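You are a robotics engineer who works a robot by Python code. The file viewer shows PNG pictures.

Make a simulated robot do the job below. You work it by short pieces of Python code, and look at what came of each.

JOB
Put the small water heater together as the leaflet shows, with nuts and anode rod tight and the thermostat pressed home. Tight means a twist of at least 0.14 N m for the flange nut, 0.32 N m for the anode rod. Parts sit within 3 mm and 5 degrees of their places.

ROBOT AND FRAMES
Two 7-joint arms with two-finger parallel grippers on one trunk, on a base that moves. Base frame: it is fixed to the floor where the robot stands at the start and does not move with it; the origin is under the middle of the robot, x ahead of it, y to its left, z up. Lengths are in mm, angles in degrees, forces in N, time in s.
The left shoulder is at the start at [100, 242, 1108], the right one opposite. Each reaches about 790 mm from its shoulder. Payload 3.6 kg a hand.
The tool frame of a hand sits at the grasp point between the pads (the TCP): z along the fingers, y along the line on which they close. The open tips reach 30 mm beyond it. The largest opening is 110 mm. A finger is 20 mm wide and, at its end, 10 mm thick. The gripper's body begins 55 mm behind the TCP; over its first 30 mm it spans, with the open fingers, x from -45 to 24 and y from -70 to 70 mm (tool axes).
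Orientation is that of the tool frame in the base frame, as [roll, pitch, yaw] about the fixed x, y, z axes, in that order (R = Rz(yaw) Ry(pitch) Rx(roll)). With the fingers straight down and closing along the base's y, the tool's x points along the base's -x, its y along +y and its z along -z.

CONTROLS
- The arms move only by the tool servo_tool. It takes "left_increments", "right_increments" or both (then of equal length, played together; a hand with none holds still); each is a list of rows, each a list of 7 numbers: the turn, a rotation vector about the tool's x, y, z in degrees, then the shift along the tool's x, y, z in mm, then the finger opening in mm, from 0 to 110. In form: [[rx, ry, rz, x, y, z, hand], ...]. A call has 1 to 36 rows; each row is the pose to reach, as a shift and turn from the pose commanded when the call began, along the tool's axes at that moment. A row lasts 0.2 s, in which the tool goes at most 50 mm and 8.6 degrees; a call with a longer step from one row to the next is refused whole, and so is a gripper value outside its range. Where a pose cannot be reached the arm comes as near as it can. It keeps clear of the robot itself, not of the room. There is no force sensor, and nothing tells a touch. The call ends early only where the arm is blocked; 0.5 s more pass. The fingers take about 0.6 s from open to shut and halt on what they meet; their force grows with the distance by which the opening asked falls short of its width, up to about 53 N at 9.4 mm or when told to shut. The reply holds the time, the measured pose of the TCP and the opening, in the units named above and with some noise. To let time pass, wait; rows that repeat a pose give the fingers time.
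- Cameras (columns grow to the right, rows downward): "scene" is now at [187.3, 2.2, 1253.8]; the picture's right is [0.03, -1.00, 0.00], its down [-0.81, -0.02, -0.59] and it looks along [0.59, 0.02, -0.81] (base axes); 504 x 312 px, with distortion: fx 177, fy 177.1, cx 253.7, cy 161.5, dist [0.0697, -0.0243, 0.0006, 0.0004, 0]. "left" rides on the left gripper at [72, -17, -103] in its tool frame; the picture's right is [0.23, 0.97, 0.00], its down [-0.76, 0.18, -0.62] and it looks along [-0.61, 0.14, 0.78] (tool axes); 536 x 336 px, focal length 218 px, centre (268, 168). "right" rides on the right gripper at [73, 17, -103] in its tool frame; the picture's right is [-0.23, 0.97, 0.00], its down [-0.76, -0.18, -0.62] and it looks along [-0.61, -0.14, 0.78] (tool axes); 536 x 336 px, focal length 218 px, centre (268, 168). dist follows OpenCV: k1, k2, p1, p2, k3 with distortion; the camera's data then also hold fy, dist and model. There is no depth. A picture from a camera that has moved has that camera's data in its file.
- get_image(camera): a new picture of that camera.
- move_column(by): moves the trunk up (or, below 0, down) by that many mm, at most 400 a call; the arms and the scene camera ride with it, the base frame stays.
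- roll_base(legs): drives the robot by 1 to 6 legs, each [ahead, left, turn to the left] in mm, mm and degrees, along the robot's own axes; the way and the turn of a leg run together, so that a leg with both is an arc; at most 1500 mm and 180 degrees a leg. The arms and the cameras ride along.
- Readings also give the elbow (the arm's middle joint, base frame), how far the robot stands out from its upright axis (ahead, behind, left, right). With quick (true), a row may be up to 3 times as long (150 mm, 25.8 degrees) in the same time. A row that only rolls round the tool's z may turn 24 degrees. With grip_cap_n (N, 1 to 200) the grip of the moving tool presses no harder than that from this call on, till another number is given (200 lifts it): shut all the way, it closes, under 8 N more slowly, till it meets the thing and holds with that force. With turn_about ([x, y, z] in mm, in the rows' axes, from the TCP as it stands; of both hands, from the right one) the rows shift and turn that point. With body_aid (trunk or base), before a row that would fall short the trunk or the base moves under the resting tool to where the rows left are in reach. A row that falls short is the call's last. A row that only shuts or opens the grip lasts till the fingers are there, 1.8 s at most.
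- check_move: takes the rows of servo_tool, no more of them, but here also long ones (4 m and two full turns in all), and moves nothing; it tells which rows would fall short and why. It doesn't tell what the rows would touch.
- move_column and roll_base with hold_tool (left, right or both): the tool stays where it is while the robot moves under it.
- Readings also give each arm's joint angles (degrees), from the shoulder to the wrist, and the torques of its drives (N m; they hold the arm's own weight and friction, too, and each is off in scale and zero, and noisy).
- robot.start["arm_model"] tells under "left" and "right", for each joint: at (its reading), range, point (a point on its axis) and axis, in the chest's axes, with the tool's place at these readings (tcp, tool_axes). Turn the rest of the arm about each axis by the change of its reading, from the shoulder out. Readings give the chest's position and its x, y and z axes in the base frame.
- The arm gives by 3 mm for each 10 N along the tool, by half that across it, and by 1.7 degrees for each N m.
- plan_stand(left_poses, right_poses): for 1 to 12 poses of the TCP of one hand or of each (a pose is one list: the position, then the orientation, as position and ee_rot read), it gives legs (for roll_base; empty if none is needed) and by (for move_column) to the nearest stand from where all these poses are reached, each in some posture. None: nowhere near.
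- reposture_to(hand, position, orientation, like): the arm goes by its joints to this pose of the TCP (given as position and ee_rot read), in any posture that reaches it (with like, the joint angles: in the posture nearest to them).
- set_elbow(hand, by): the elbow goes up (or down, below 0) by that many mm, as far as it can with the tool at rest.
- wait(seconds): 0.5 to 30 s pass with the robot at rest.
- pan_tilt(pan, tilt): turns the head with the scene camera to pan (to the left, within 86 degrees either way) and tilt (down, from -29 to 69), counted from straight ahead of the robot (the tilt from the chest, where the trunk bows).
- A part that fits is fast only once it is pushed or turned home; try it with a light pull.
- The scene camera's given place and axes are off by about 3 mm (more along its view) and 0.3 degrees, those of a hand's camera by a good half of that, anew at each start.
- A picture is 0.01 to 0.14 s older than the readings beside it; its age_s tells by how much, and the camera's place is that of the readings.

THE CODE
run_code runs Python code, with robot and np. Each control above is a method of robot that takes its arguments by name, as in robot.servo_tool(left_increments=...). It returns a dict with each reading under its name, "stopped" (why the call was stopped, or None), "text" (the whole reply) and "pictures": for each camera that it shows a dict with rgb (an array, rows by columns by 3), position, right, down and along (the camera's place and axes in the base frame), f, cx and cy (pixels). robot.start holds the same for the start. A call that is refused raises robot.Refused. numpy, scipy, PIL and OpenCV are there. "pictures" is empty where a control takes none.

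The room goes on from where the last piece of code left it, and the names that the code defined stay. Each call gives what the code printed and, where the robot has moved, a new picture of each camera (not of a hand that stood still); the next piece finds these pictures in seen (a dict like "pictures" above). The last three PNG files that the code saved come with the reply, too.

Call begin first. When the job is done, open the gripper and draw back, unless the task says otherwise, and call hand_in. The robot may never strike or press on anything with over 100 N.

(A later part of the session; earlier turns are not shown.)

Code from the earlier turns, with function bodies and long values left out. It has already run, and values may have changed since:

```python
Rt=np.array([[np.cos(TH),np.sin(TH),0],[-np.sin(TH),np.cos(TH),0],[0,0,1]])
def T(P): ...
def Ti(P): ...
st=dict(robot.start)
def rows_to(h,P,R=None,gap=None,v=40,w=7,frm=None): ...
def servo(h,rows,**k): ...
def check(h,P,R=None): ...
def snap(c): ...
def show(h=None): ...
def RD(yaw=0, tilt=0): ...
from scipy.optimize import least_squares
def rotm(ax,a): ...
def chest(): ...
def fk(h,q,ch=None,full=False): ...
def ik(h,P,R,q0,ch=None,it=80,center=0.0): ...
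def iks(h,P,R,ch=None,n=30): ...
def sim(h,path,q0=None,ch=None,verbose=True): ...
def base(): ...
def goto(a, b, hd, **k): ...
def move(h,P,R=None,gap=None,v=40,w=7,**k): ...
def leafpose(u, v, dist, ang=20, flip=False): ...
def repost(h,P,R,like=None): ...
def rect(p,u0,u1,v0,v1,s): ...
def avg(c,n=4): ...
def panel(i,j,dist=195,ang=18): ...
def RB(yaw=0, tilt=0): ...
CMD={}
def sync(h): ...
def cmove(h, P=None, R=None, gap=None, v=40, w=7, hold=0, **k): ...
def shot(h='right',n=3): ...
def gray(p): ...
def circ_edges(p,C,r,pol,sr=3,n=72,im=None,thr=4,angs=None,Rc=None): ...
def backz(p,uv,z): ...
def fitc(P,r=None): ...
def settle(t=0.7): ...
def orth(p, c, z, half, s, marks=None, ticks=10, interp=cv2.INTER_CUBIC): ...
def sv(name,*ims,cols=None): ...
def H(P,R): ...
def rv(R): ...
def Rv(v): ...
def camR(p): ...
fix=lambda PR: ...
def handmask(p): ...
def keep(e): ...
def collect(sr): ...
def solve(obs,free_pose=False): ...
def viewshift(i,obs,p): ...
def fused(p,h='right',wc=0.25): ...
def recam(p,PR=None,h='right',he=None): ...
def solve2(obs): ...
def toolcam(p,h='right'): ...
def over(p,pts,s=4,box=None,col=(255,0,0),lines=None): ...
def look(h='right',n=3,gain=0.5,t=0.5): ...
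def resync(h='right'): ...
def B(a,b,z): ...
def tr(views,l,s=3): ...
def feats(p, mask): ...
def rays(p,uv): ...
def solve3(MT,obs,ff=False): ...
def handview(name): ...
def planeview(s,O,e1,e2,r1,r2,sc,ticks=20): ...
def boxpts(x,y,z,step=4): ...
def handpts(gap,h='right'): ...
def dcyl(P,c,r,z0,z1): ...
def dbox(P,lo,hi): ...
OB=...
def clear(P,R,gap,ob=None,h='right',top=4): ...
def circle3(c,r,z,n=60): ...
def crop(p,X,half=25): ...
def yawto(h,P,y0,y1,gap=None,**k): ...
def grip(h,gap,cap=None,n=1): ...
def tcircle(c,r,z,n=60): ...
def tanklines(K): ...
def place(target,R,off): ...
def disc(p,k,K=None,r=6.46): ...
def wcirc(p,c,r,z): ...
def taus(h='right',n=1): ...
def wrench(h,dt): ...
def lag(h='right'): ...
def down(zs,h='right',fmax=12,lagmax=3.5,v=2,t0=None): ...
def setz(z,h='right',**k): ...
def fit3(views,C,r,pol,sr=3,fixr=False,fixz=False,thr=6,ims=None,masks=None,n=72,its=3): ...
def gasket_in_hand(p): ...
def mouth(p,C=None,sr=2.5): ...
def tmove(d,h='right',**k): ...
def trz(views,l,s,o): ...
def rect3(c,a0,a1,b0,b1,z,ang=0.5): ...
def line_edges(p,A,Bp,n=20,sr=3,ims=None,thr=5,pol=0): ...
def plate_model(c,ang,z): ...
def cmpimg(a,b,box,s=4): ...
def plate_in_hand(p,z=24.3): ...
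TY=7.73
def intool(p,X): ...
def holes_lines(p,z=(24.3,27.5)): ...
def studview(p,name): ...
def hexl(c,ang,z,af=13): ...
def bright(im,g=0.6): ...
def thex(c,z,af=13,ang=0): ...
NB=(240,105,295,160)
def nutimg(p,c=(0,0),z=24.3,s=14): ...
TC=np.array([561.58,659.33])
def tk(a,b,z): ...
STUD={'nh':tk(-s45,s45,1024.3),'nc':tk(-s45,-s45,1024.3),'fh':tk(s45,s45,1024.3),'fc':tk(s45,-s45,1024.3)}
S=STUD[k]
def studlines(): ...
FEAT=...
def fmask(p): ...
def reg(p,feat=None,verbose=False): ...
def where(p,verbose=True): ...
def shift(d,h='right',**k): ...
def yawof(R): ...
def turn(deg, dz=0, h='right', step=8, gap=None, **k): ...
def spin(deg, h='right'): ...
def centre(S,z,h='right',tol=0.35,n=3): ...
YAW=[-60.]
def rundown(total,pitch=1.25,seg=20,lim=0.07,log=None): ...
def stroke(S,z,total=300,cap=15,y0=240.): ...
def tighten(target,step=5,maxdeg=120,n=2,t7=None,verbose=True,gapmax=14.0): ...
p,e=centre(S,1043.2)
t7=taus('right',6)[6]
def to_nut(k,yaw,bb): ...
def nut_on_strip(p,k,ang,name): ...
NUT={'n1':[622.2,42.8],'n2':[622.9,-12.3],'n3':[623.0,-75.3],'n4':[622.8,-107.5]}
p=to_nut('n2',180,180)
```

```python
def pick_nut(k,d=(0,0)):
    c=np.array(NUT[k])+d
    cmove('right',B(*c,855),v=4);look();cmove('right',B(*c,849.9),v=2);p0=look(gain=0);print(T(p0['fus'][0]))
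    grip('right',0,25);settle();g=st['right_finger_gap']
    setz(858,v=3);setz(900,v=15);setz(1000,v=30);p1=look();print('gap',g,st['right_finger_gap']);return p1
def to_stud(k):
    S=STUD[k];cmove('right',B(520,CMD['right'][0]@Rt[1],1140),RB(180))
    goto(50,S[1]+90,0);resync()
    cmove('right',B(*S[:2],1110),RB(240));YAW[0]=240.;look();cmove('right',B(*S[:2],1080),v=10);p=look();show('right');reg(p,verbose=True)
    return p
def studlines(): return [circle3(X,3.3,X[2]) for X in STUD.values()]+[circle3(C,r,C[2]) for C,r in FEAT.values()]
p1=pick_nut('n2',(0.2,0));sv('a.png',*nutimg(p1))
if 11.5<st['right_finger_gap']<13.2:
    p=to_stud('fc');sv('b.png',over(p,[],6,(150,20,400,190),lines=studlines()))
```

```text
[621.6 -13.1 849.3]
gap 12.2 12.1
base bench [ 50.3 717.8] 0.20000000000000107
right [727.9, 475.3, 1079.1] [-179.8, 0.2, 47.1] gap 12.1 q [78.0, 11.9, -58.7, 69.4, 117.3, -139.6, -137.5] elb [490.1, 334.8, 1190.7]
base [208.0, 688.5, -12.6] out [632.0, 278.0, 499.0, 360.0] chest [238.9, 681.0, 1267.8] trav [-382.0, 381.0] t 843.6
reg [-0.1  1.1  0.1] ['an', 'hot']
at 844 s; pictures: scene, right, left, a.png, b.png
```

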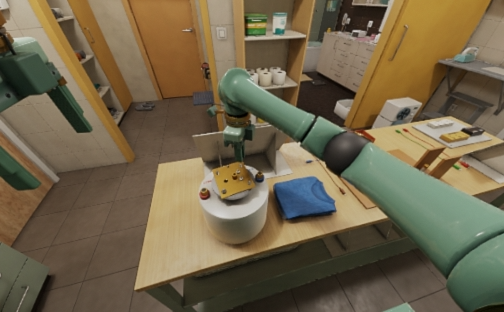

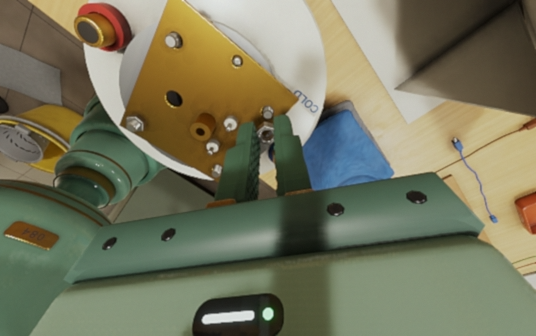

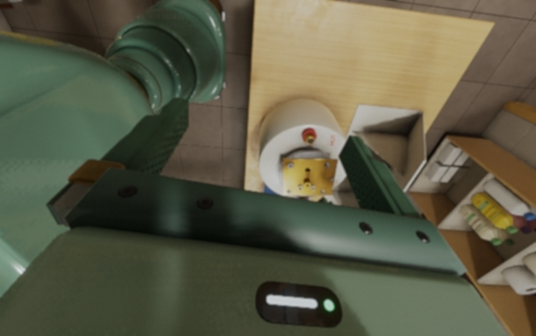

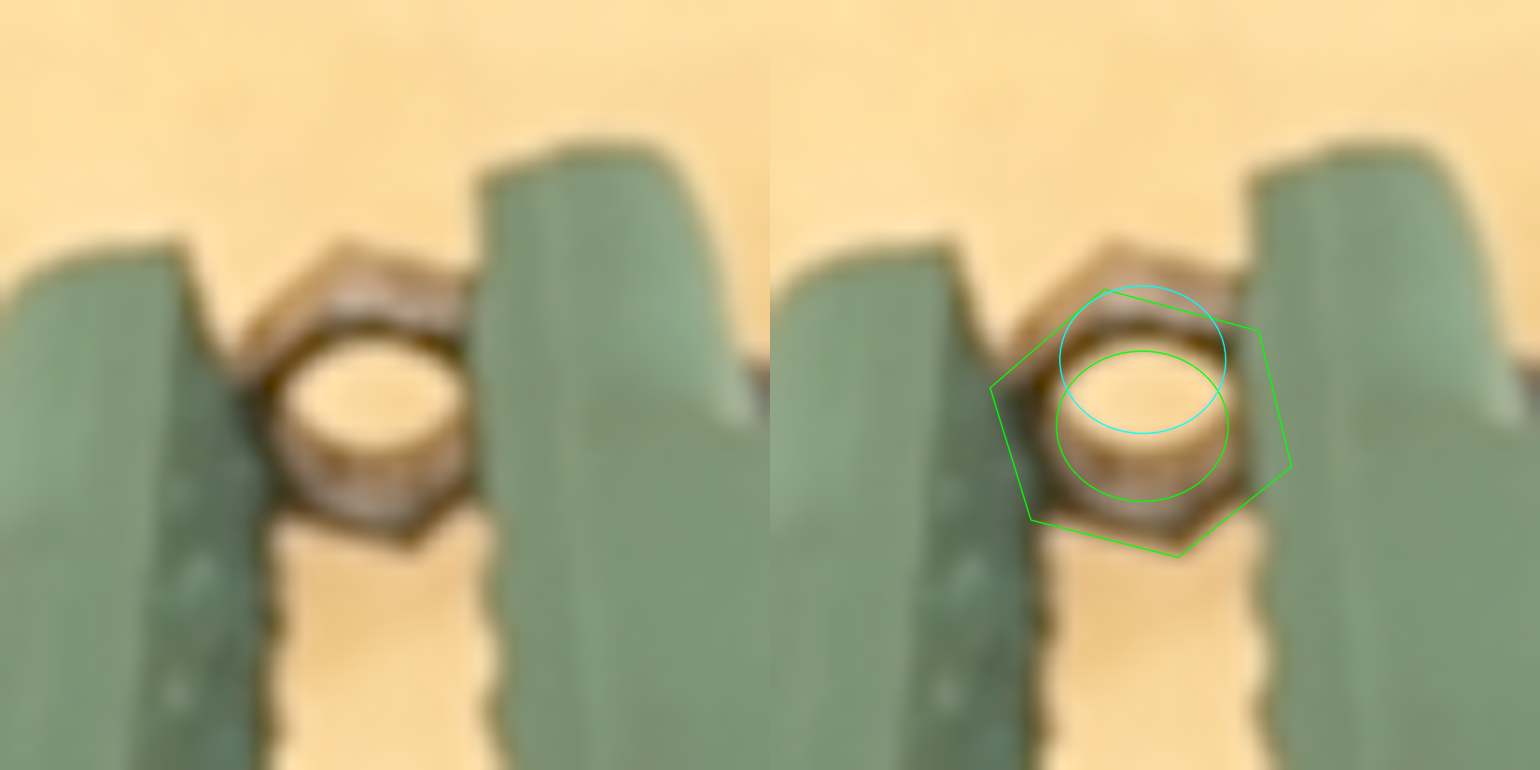

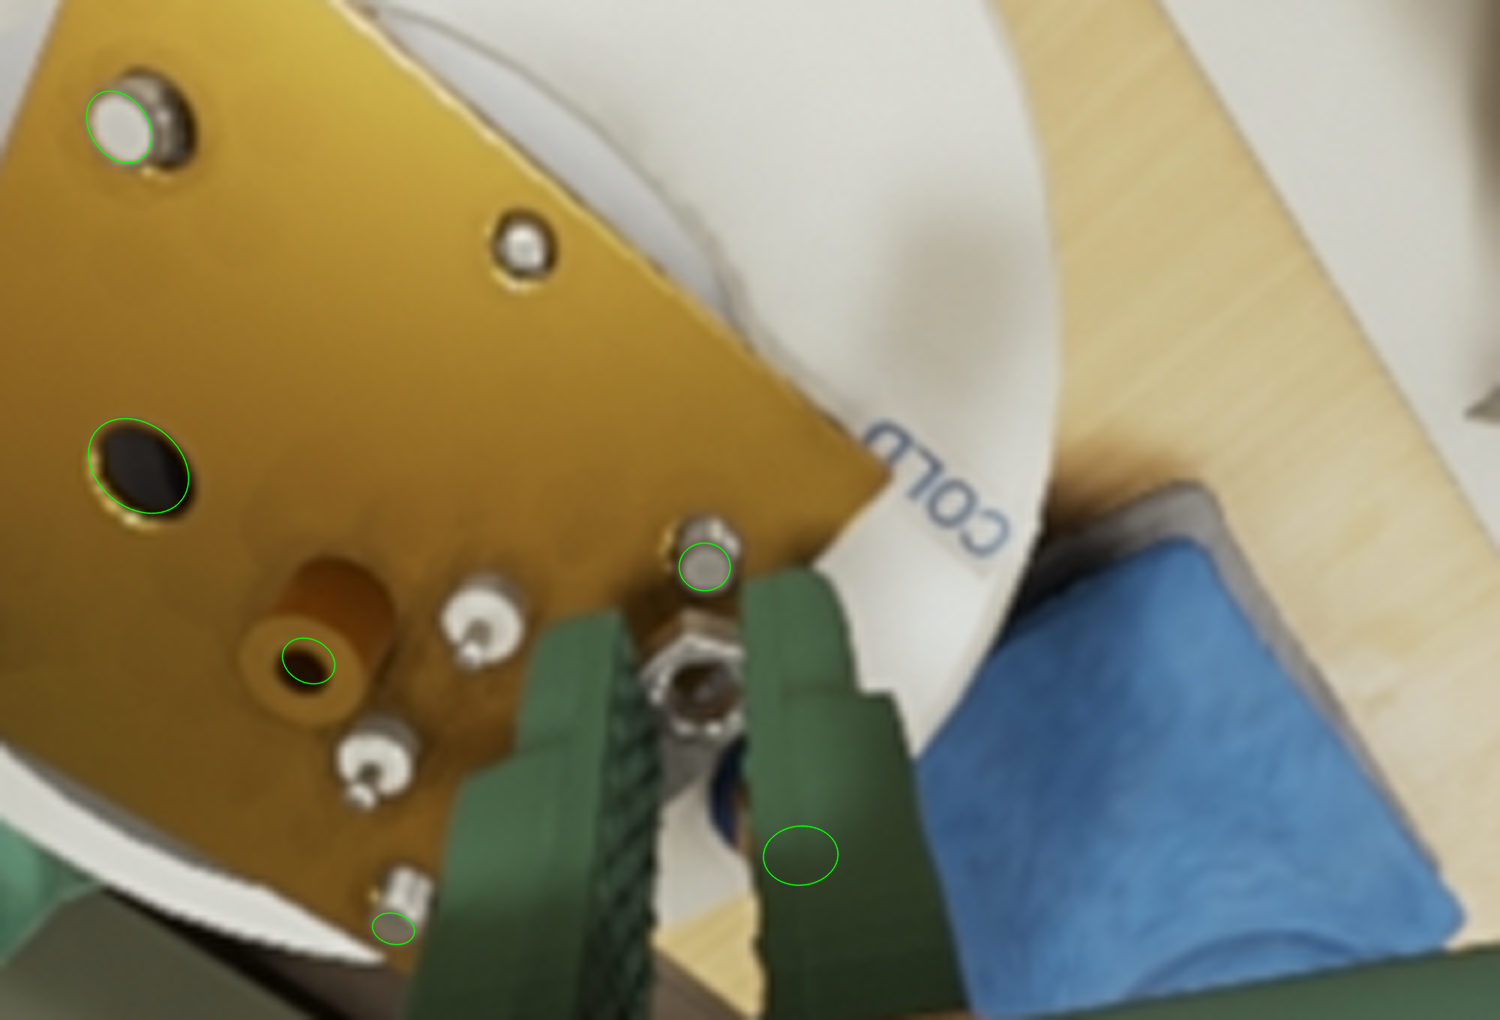

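```python
vs=[]
for y in(240,150,60,-30):
    R=RB(y);cmove('right',place(B(560,668,1088),R,np.array([30,0,0.])),R);vs.append(look())
np.set_printoptions(precision=2)
print(fit3(vs,FEAT['an'][0],6.4,1,sr=2.5,n=36,masks=False),fit3(vs,FEAT['boss'][0],3.36,1,sr=2,n=24,masks=False))
for p in vs:print(fit3([p],[557.4,682.6,1012],6.4,1,sr=2.5,n=36,masks=False,fixz=True)[0],fit3([p],[561.4,653,1030.4],3.36,1,sr=2,n=24,masks=False,fixz=True)[0])
np.set_printoptions(precision=1)
sv('a.png',*[over(p,[],3,(120,0,420,190),lines=studlines()) for p in vs],cols=2)
```

```text
(array([ 557.56,  682.13, 1015.37]), np.float64(6.45), np.float64(0.31), [36, 36, 36, 36]) (array([ 560.54,  653.76, 1035.03]), np.float64(3.37), np.float64(0.29), [24, 24, 24, 24])
[ 556.97  681.3  1012.  ] [ 559.6   652.14 1030.4 ]
[ 556.8   682.78 1012.  ] [ 559.5   654.12 1030.4 ]
[ 557.97  683.24 1012.  ] [ 561.35  654.48 1030.4 ]
[ 558.46  682.24 1012.  ] [ 561.86  652.76 1030.4 ]
at 856 s; pictures: scene, right, a.png
```

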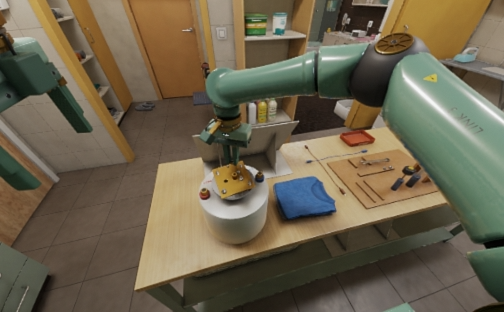

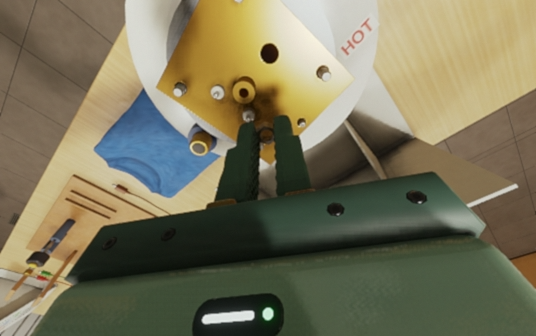

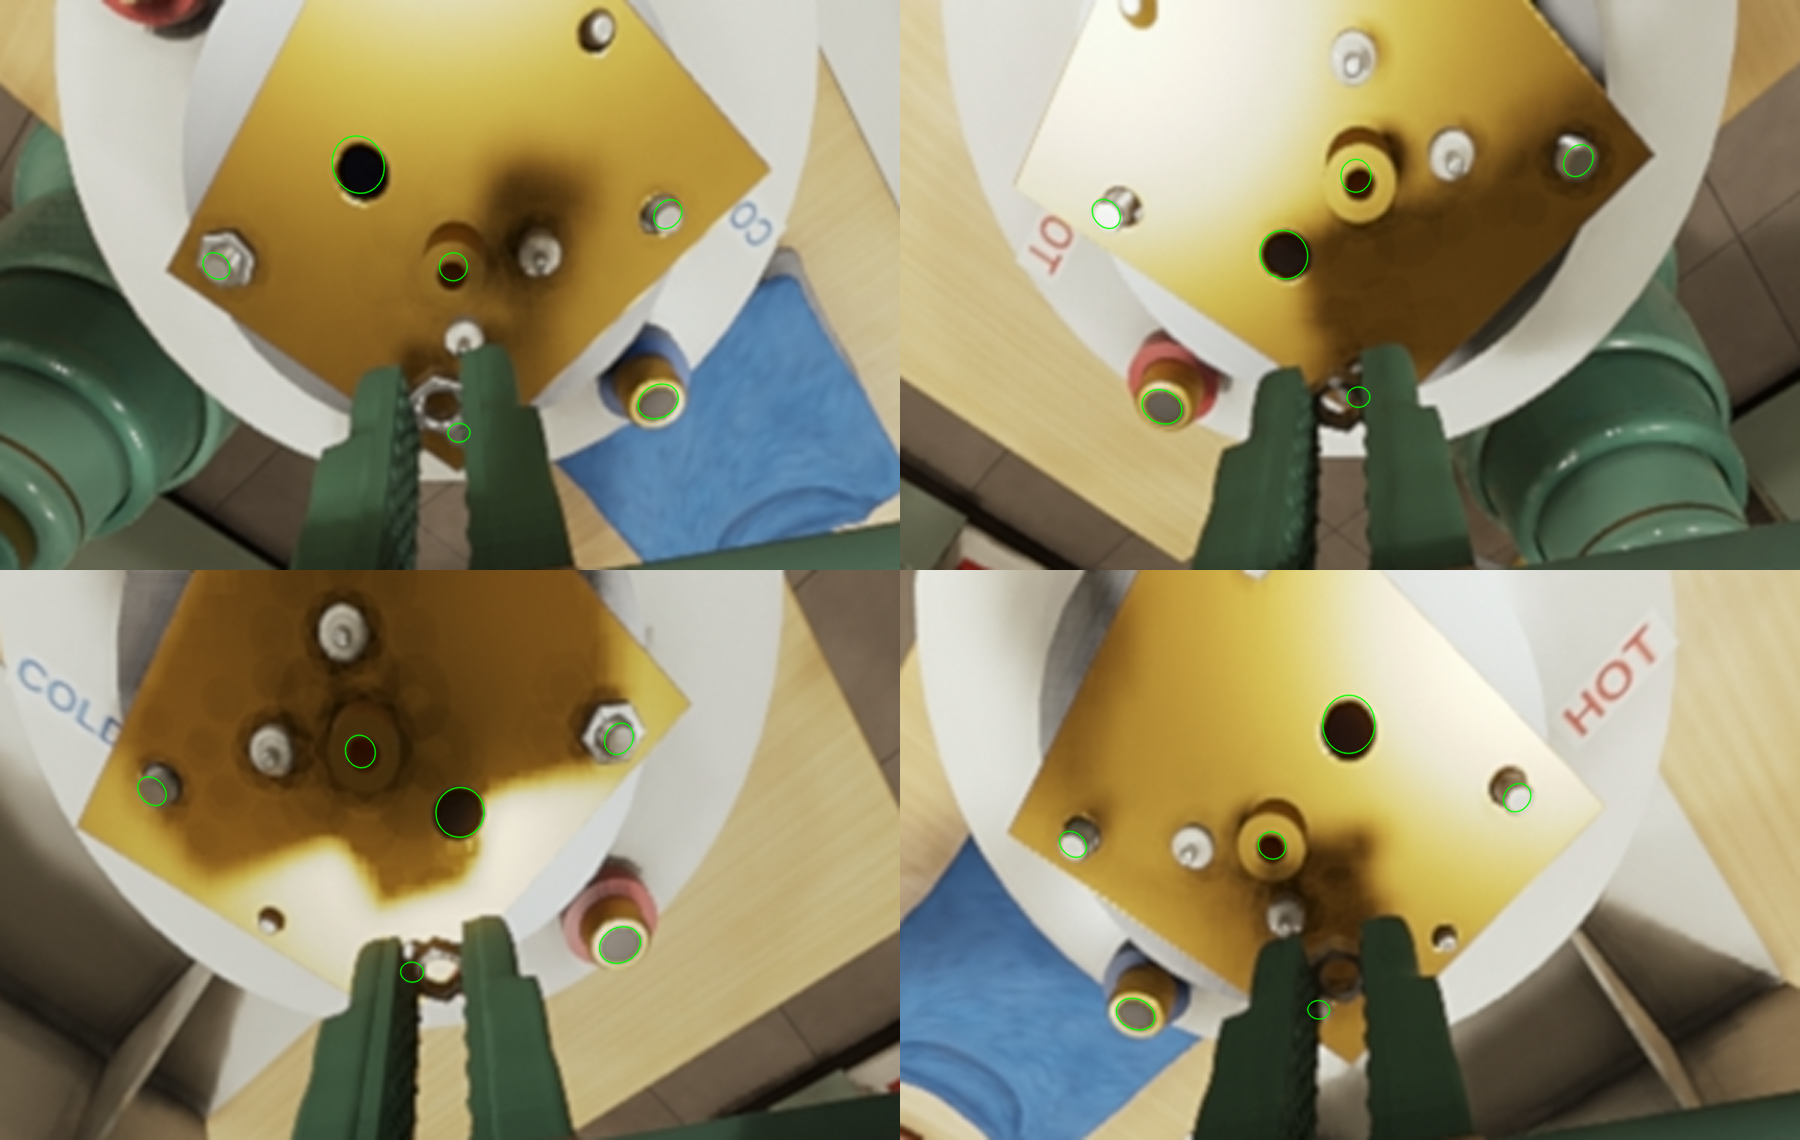

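```python
cmove('right',B(560,660,1110),RB(60))
R=RB(52.7,45);P=B(*TC,1000)-R[:,2]*115;print(T(P),check('right',P,R))
cmove('right',P,R,v=25);ps1=look()
R=RB(97.7,45);P=B(*TC,1000)-R[:,2]*115
cmove('right',P,R,v=25);ps2=look()
L=[rect3([560.6,659.4],-55,63,-53,53,1011.5,TY)]+[circle3(X,3.3,X[2]) for X in STUD.values()]
sv('a.png',over(ps1,[],6,(150,0,400,150),lines=L));sv('b.png',over(ps2,[],6,(150,0,400,150),lines=L))
```

```text
[ 512.3  594.6 1081.3] every row is in reach
at 864 s; pictures: scene, right, a.png, b.png
```

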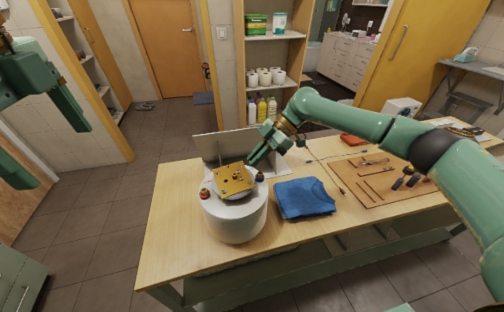

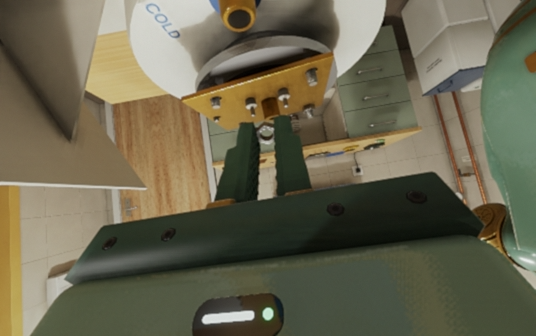

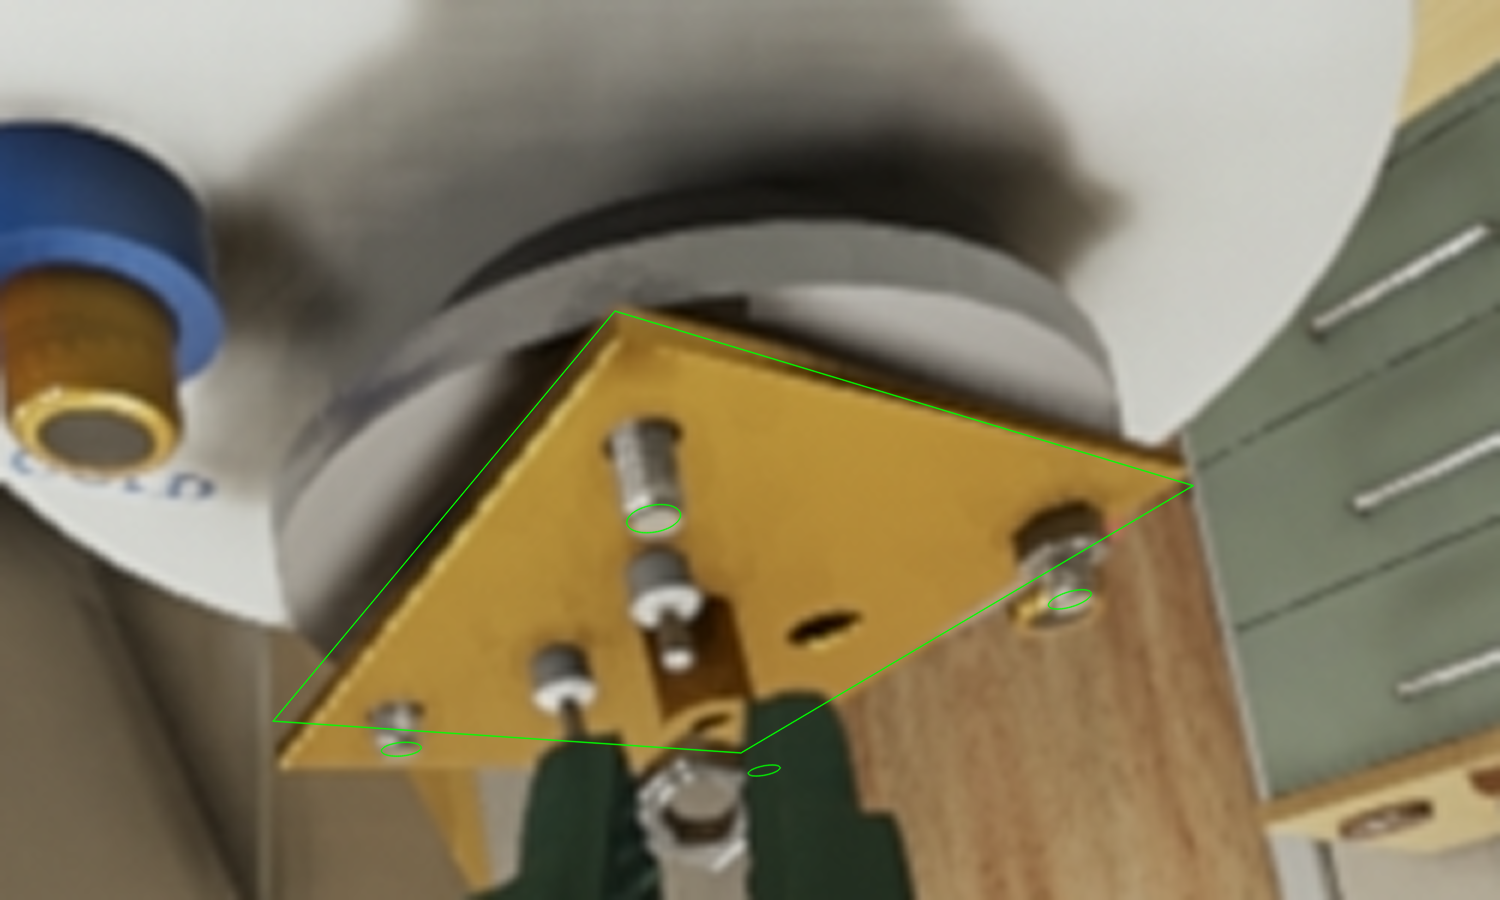

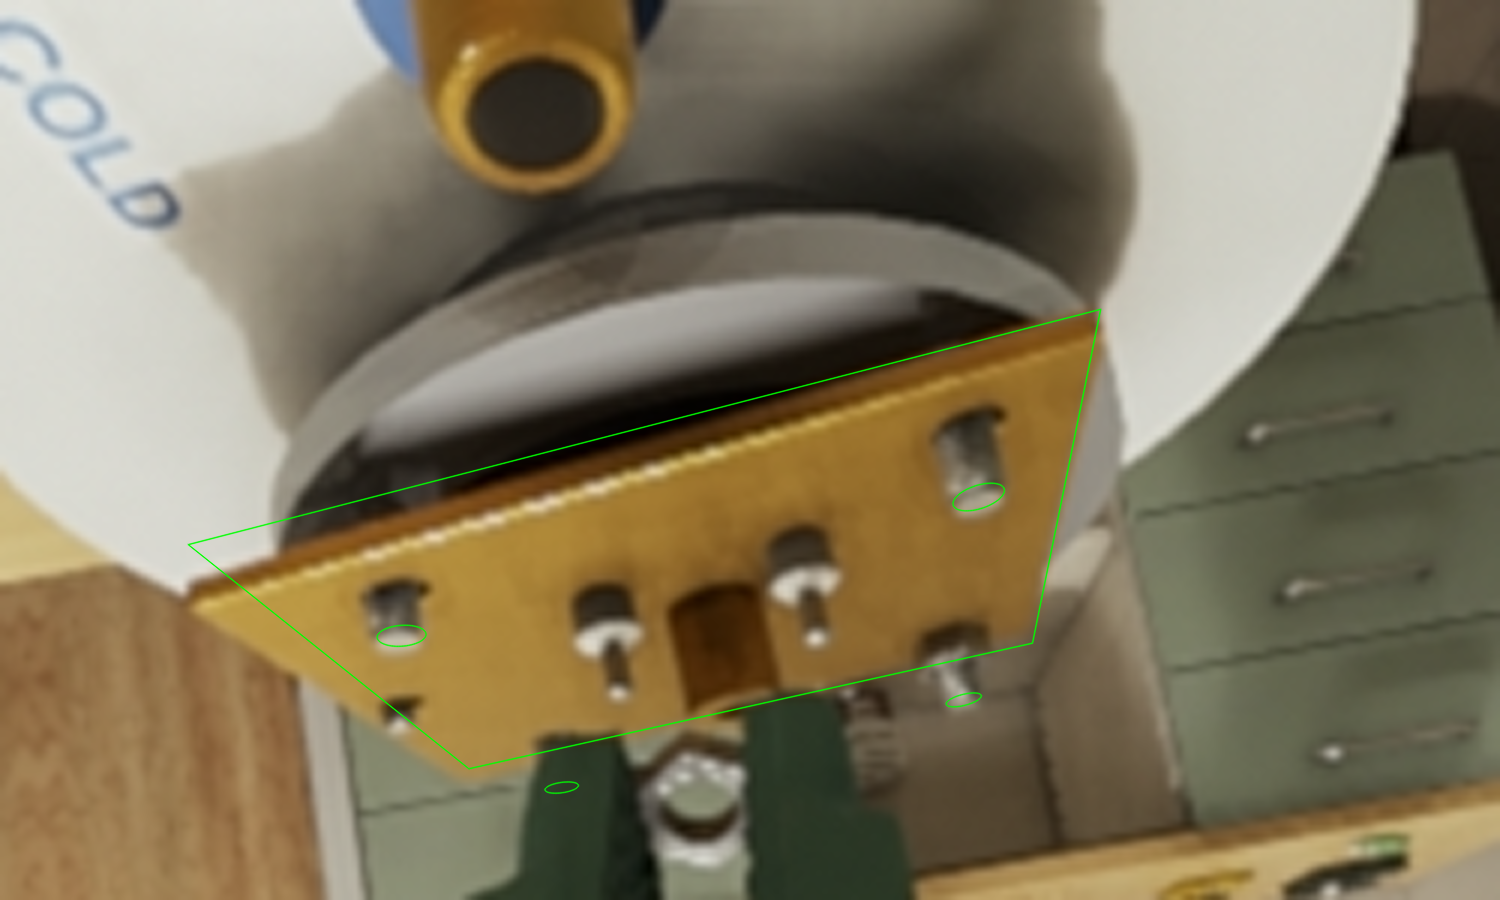

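```python
FEAT0=dict(FEAT);FEAT={k:FEAT0[k] for k in('hot','cold')}
def reg(p,feat=None,verbose=False):
    m=fmask(p);d=np.zeros(3);feat=feat or FEAT
    for it in range(2):
        q=dict(p);q['position']=p['position']+d;es=[]
        for k,(C,r) in feat.items():
            im=p['rgb'].astype(float)@[.6,.4,-.3] if k in('hot','cold') else None
            e=circ_edges(q,Ti(C),r,1,sr=2.2,n=32,im=im,thr=8)
            if len(e):e=e[m[e[:,1].round().astype(int),e[:,0].round().astype(int)]==0]
            if len(e)>=26:es.append((k,Ti(C),r,e))
        if not es:return None
        def res(x):
            q=dict(p);q['position']=p['position']+x
            out=[]
            for k,C,r,e in es:
                dd=np.linalg.norm(backz(q,e,C[2])[:,:2]-C[:2],axis=1)-r;out.append((dd-np.median(dd)*0.8)/1.2)
            return np.concatenate(out+[x/[.45,.45,.3]])
        d=least_squares(res,d,loss='soft_l1').x
    if verbose:print('reg',T(d),[k for k,*_ in es])
    return d
cmove('right',B(560,640,1120),RB(120));S=STUD['fh']
cmove('right',B(*S[:2],1110),RB(240));YAW[0]=240.;look();cmove('right',B(*S[:2],1078),v=10);p=look();show('right');reg(p,verbose=True)
def stud_check(p,S,name):
    q=dict(p);bx=(240,90,295,160);print('stud in tool',intool(p,S))
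    sv(name,over(q,[],12,bx),over(q,[],12,bx,lines=[circle3(S,3.3,S[2]),(wcirc(p,(0,0),3.3,intool(p,S)[2]),(255,0,0)),wcirc(p,(0,0),4.1,24.3)]))
stud_check(p,S,'a.png')
```

```text
right [735.2, 553.7, 1078.0] [180.0, -0.1, 47.4] gap 12.1 q [83.4, 2.7, -68.7, 62.1, 115.7, -128.3, -139.1] elb [507.4, 383.8, 1215.3]
base [208.0, 688.5, -12.6] out [621.0, 278.0, 499.0, 306.0] chest [239.4, 679.6, 1269.0] trav [-382.0, 381.0] t 872.8
stud in tool [ 0.1 -0.2 53.2]
at 873 s; pictures: scene, right, a.png
```

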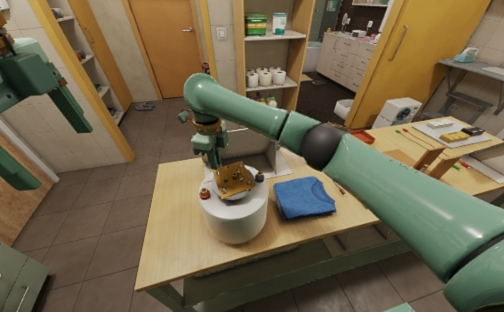

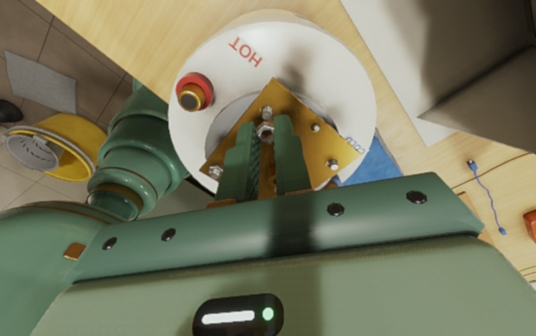

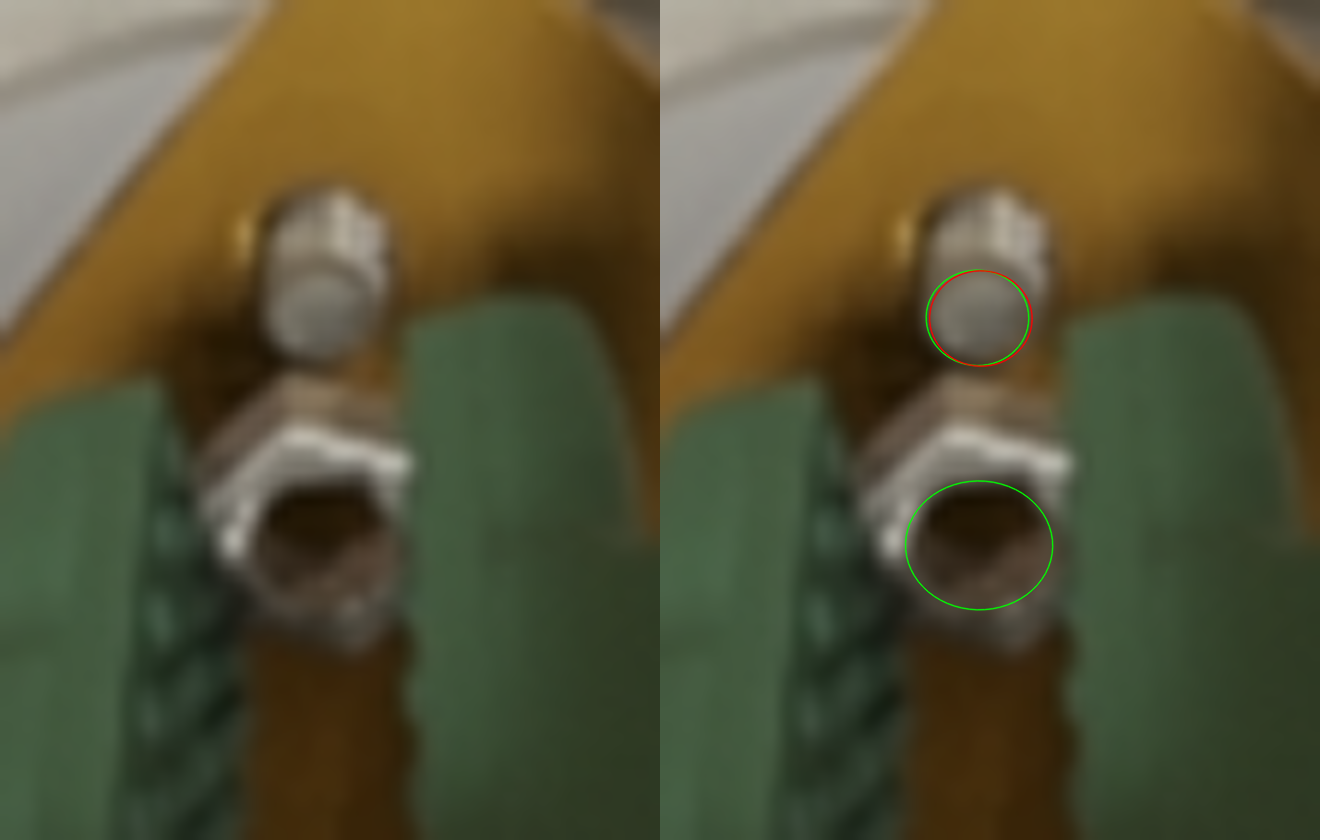

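```python
def seat_nut(S):
    cmove('right',B(*S[:2],1060),v=5);p=look();P,R=where(p);e=S[:2]-T(P+R@[0,0,30])[:2];print('err',e)
    shift([*(0.7*e),0]);t0=taus('right',3)
    down([1057,1055,1053.5,1052,1050,1048.5,1047.5,1046.5,1045.5,1044.5],t0=t0,fmax=4.5,lagmax=2.5,v=1.5)
    p=look(gain=0);print('tip',T(p['fus'][0]+p['fus'][1]@[0,0,30]));return p
p=seat_nut(S);sv('a.png',*nutimg(p))
```

```text
err [ 0.4 -0.7]
z 1057 lag [-0.9  1.1 -0.1] F [ 2.7  2.1 -0.3] Tz 0.04 gap 12.1
z 1055 lag [-0.1  0.3  1.5] F [1.5 0.4 0.7] Tz -0.01 gap 12.1
z 1053.5 lag [0.8 0.3 1.1] F [-0.1 -0.8  0.7] Tz -0.03 gap 12.1
z 1052 lag [-0.1  1.4  0.5] F [ 0.4  0.3 -0.1] Tz 0.0 gap 12.1
z 1050 lag [-0.4  0.9  1.3] F [-0.4 -1.4  0.4] Tz 0.01 gap 12.1
z 1048.5 lag [-0.9 -0.1 -0.1] F [ 1.3 -0.2  0.4] Tz 0.0 gap 12.1
z 1047.5 lag [-0.7 -0.3  0.8] F [4.7 3.1 1.5] Tz 0.07 gap 12.2
z 1046.5 lag [-0.8 -0.3  1.8] F [3.8 2.4 4.5] Tz -0.04 gap 12.2
z 1045.5 lag [-0.8 -0.3  2.8] F [1.3 0.4 7. ] Tz -0.07 gap 12.2
contact
tip [ 595.6  704.1 1017.9]
at 882 s; pictures: scene, right, a.png
```

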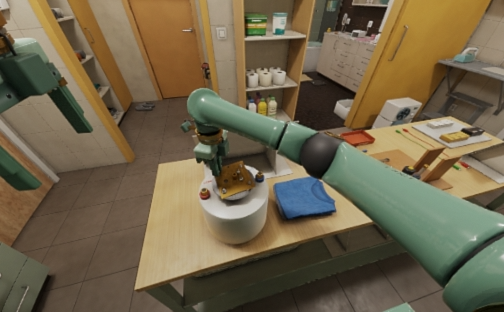

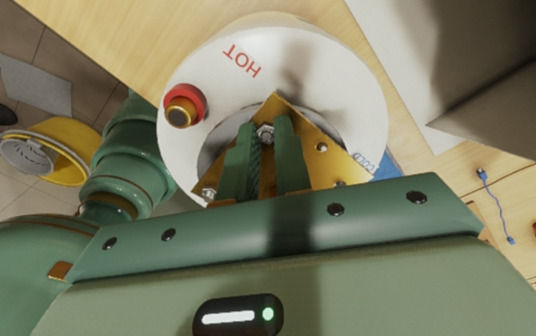

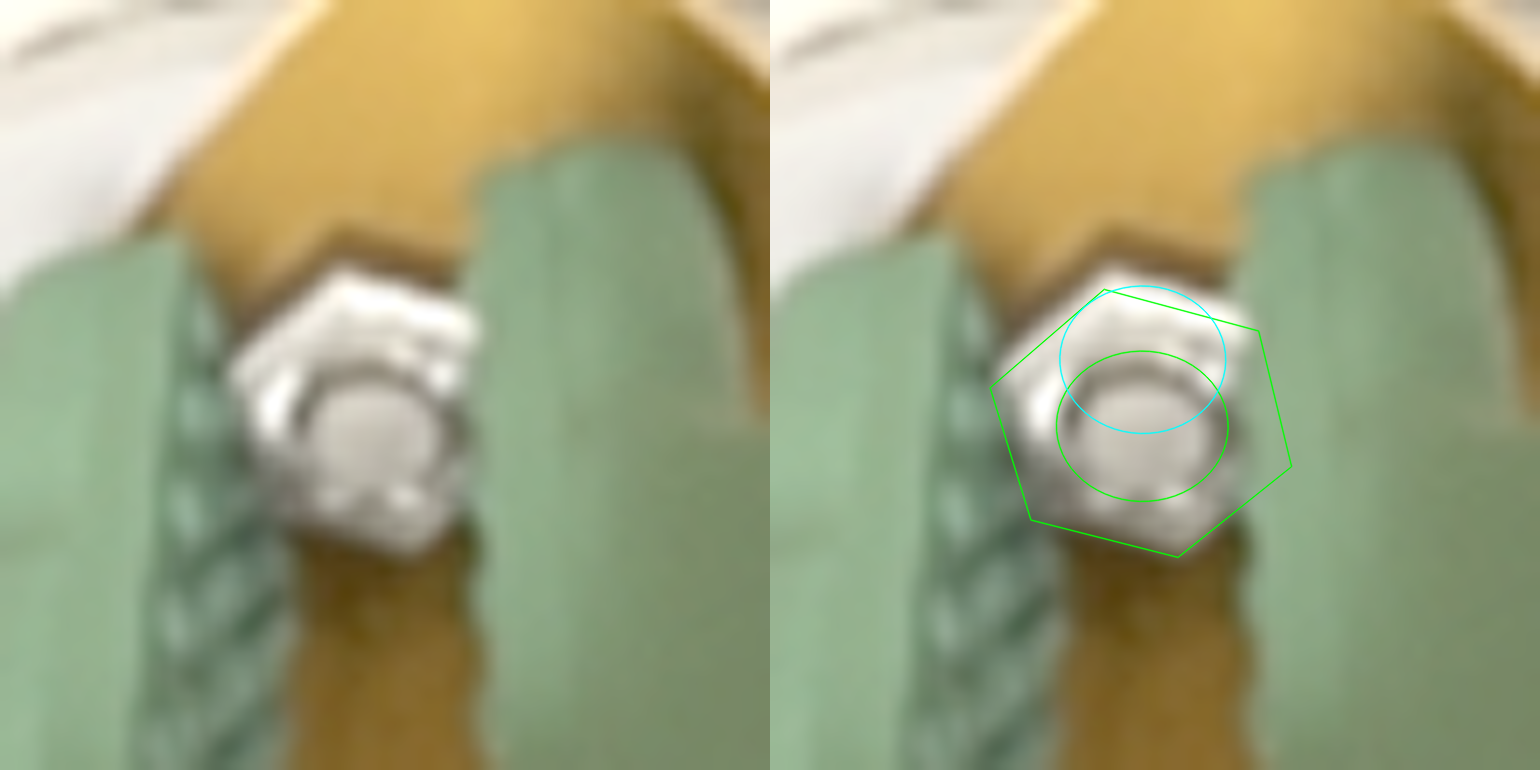

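```python
def pulltest(dz=4.5):
    ta=taus('right',2);z0=CMD['right'][0][2];za=st['right_position'][2]
    setz(z0+dz,v=1.5);w=wrench('right',taus('right',2)-ta);print('pull: F',w[:3],'moved',round(st['right_position'][2]-za,1),'lag',lag());setz(z0+2,v=1.5)
    return w[2]
TURNED={};PH={}
setz(1046.2,v=1);turn(120,0.4);YAW[0]-=120;pulltest();TURNED['fh']=120;PH['fh']=YAW[0]%60
grip('right',20);setz(1075,v=8)
def goto_nut(k,yaw,z):
    S=STUD[k];y0=YAW[0]
    yawto('right',B(*S[:2],1075),y0,yaw,gap=20);YAW[0]=yaw;look();cmove('right',B(*S[:2],z+6),RB(yaw),v=8);look();cmove('right',B(*S[:2],z),RB(yaw),v=3)
    p,e=centre(S,z,tol=0.5);return p,e
p,e=goto_nut('nh',-38.,1043.2);print(e);sv('a.png',*nutimg(p))
t7=taus('right',4)[6];grip('right',0,200);settle();print('gap',st['right_finger_gap'],taus('right',3)[6]-t7)
lg=[]
for i in range(12):
    turn(-20,-1.25*20/360,step=5);YAW[0]+=20;lg.append((round(float(taus('right',2)[6]-t7),2),st['right_finger_gap']))
print(lg);PH['nh']=YAW[0]%60
p=look(gain=0);sv('b.png',*nutimg(p))
```

```text
OFF right 4.0 0.3 
pull: F [ -1.6  -0.5 -11.3] moved 0.1 lag [ 0.3 -0.1 -3.9]
[-0.6  0.2  0.6]
gap 12.0 0.15000000000000002
[(-0.09, 12.0), (-0.08, 12.0), (-0.1, 12.0), (-0.08, 12.0), (-0.09, 12.0), (-0.03, 12.0), (-0.01, 12.0), (-0.03, 12.0), (-0.01, 12.0), (-0.05, 12.0), (-0.02, 12.0), (-0.04, 12.0)]
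at 926 s; pictures: scene, right, a.png, b.png
```

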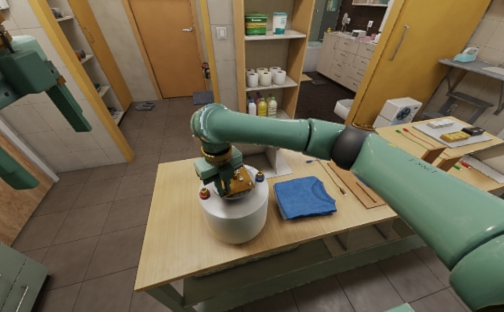

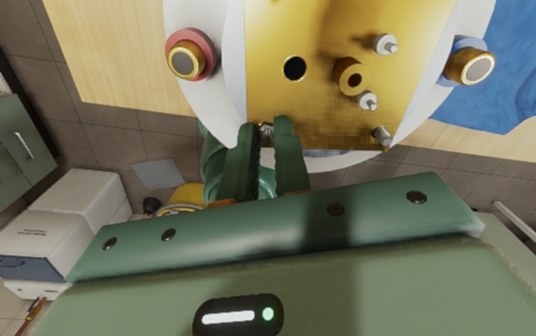

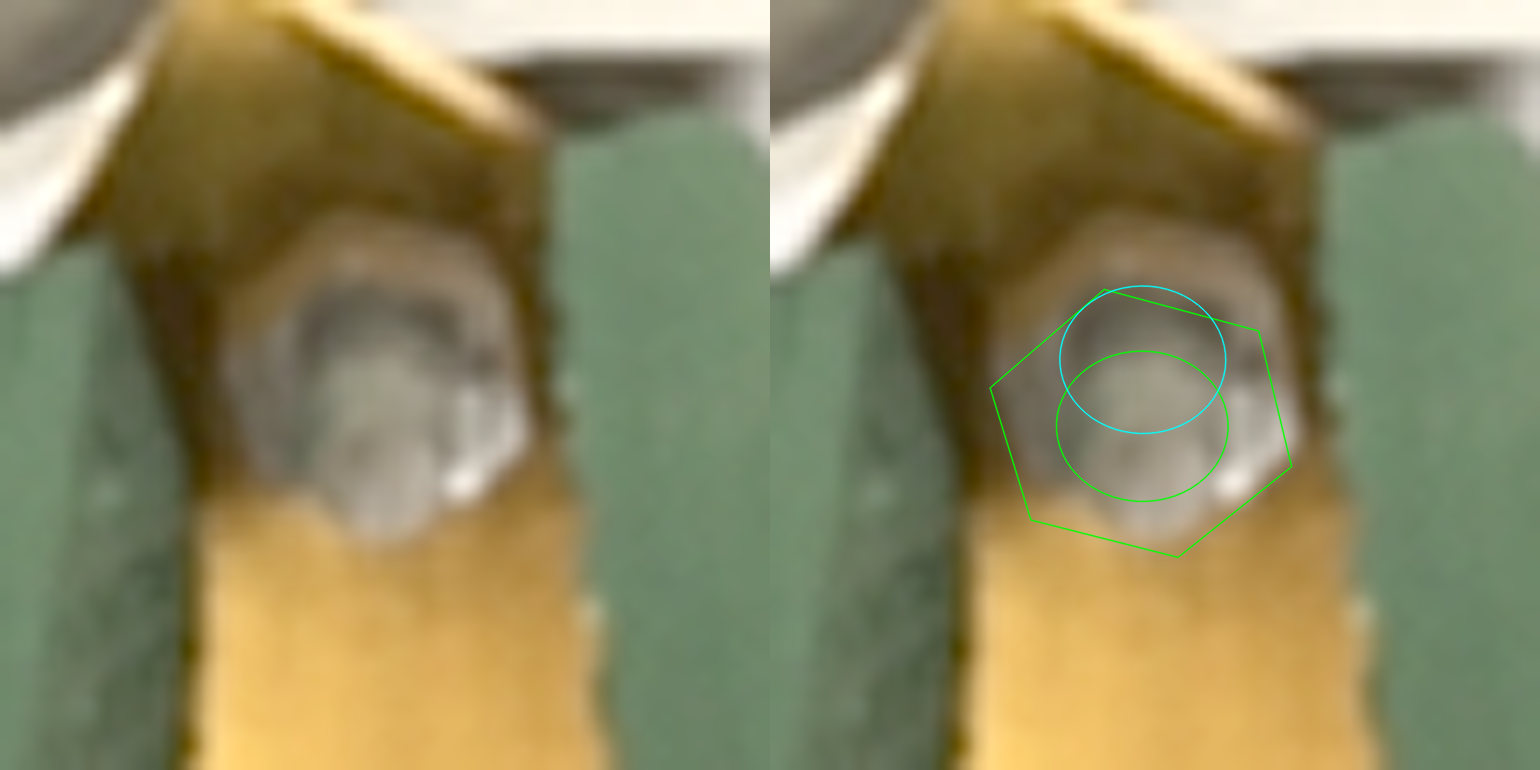

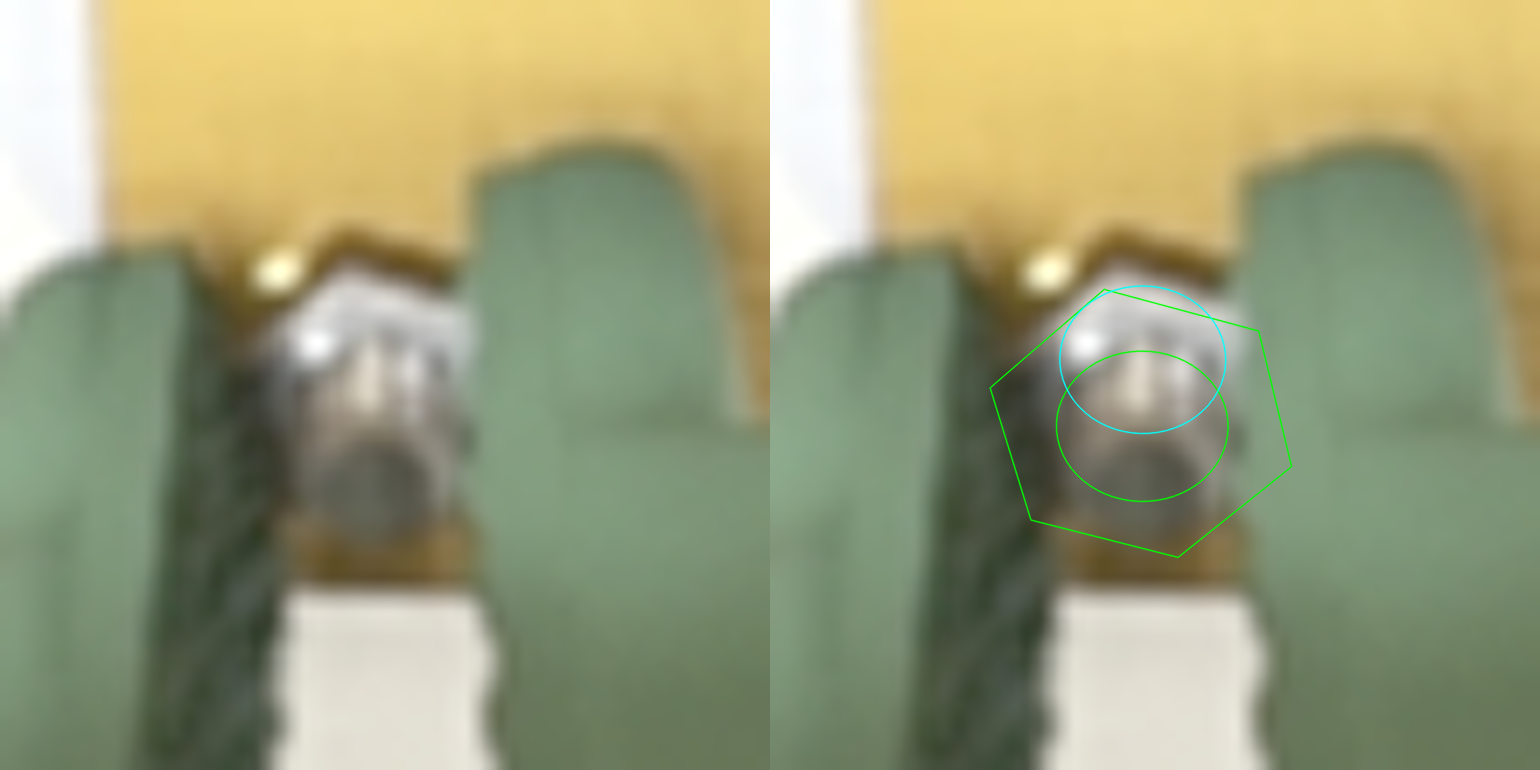

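```python
grip('right',20);setz(1085,v=8)
def sideview(yaw,tilt=45,d=115,gap=70):
    R=RB(yaw,tilt);P=B(*TC,1000)-R[:,2]*d;cmove('right',P,R,v=25,gap=gap);return look()
cmove('right',B(560,660,1110),RB(100),gap=70)
ps1=sideview(52.7);ps2=sideview(97.7)
def PLL(z=1011.5,c=(560.6,659.4)): return [rect3(c,-55,63,-53,53,z,TY)]+[circle3(X,3.3,X[2]) for X in STUD.values()]
sv('a.png',over(ps1,[],6,(150,0,400,150),lines=PLL()));sv('b.png',over(ps2,[],6,(150,0,400,150),lines=PLL()))
```

```text
at 937 s; pictures: scene, right, a.png, b.png
```

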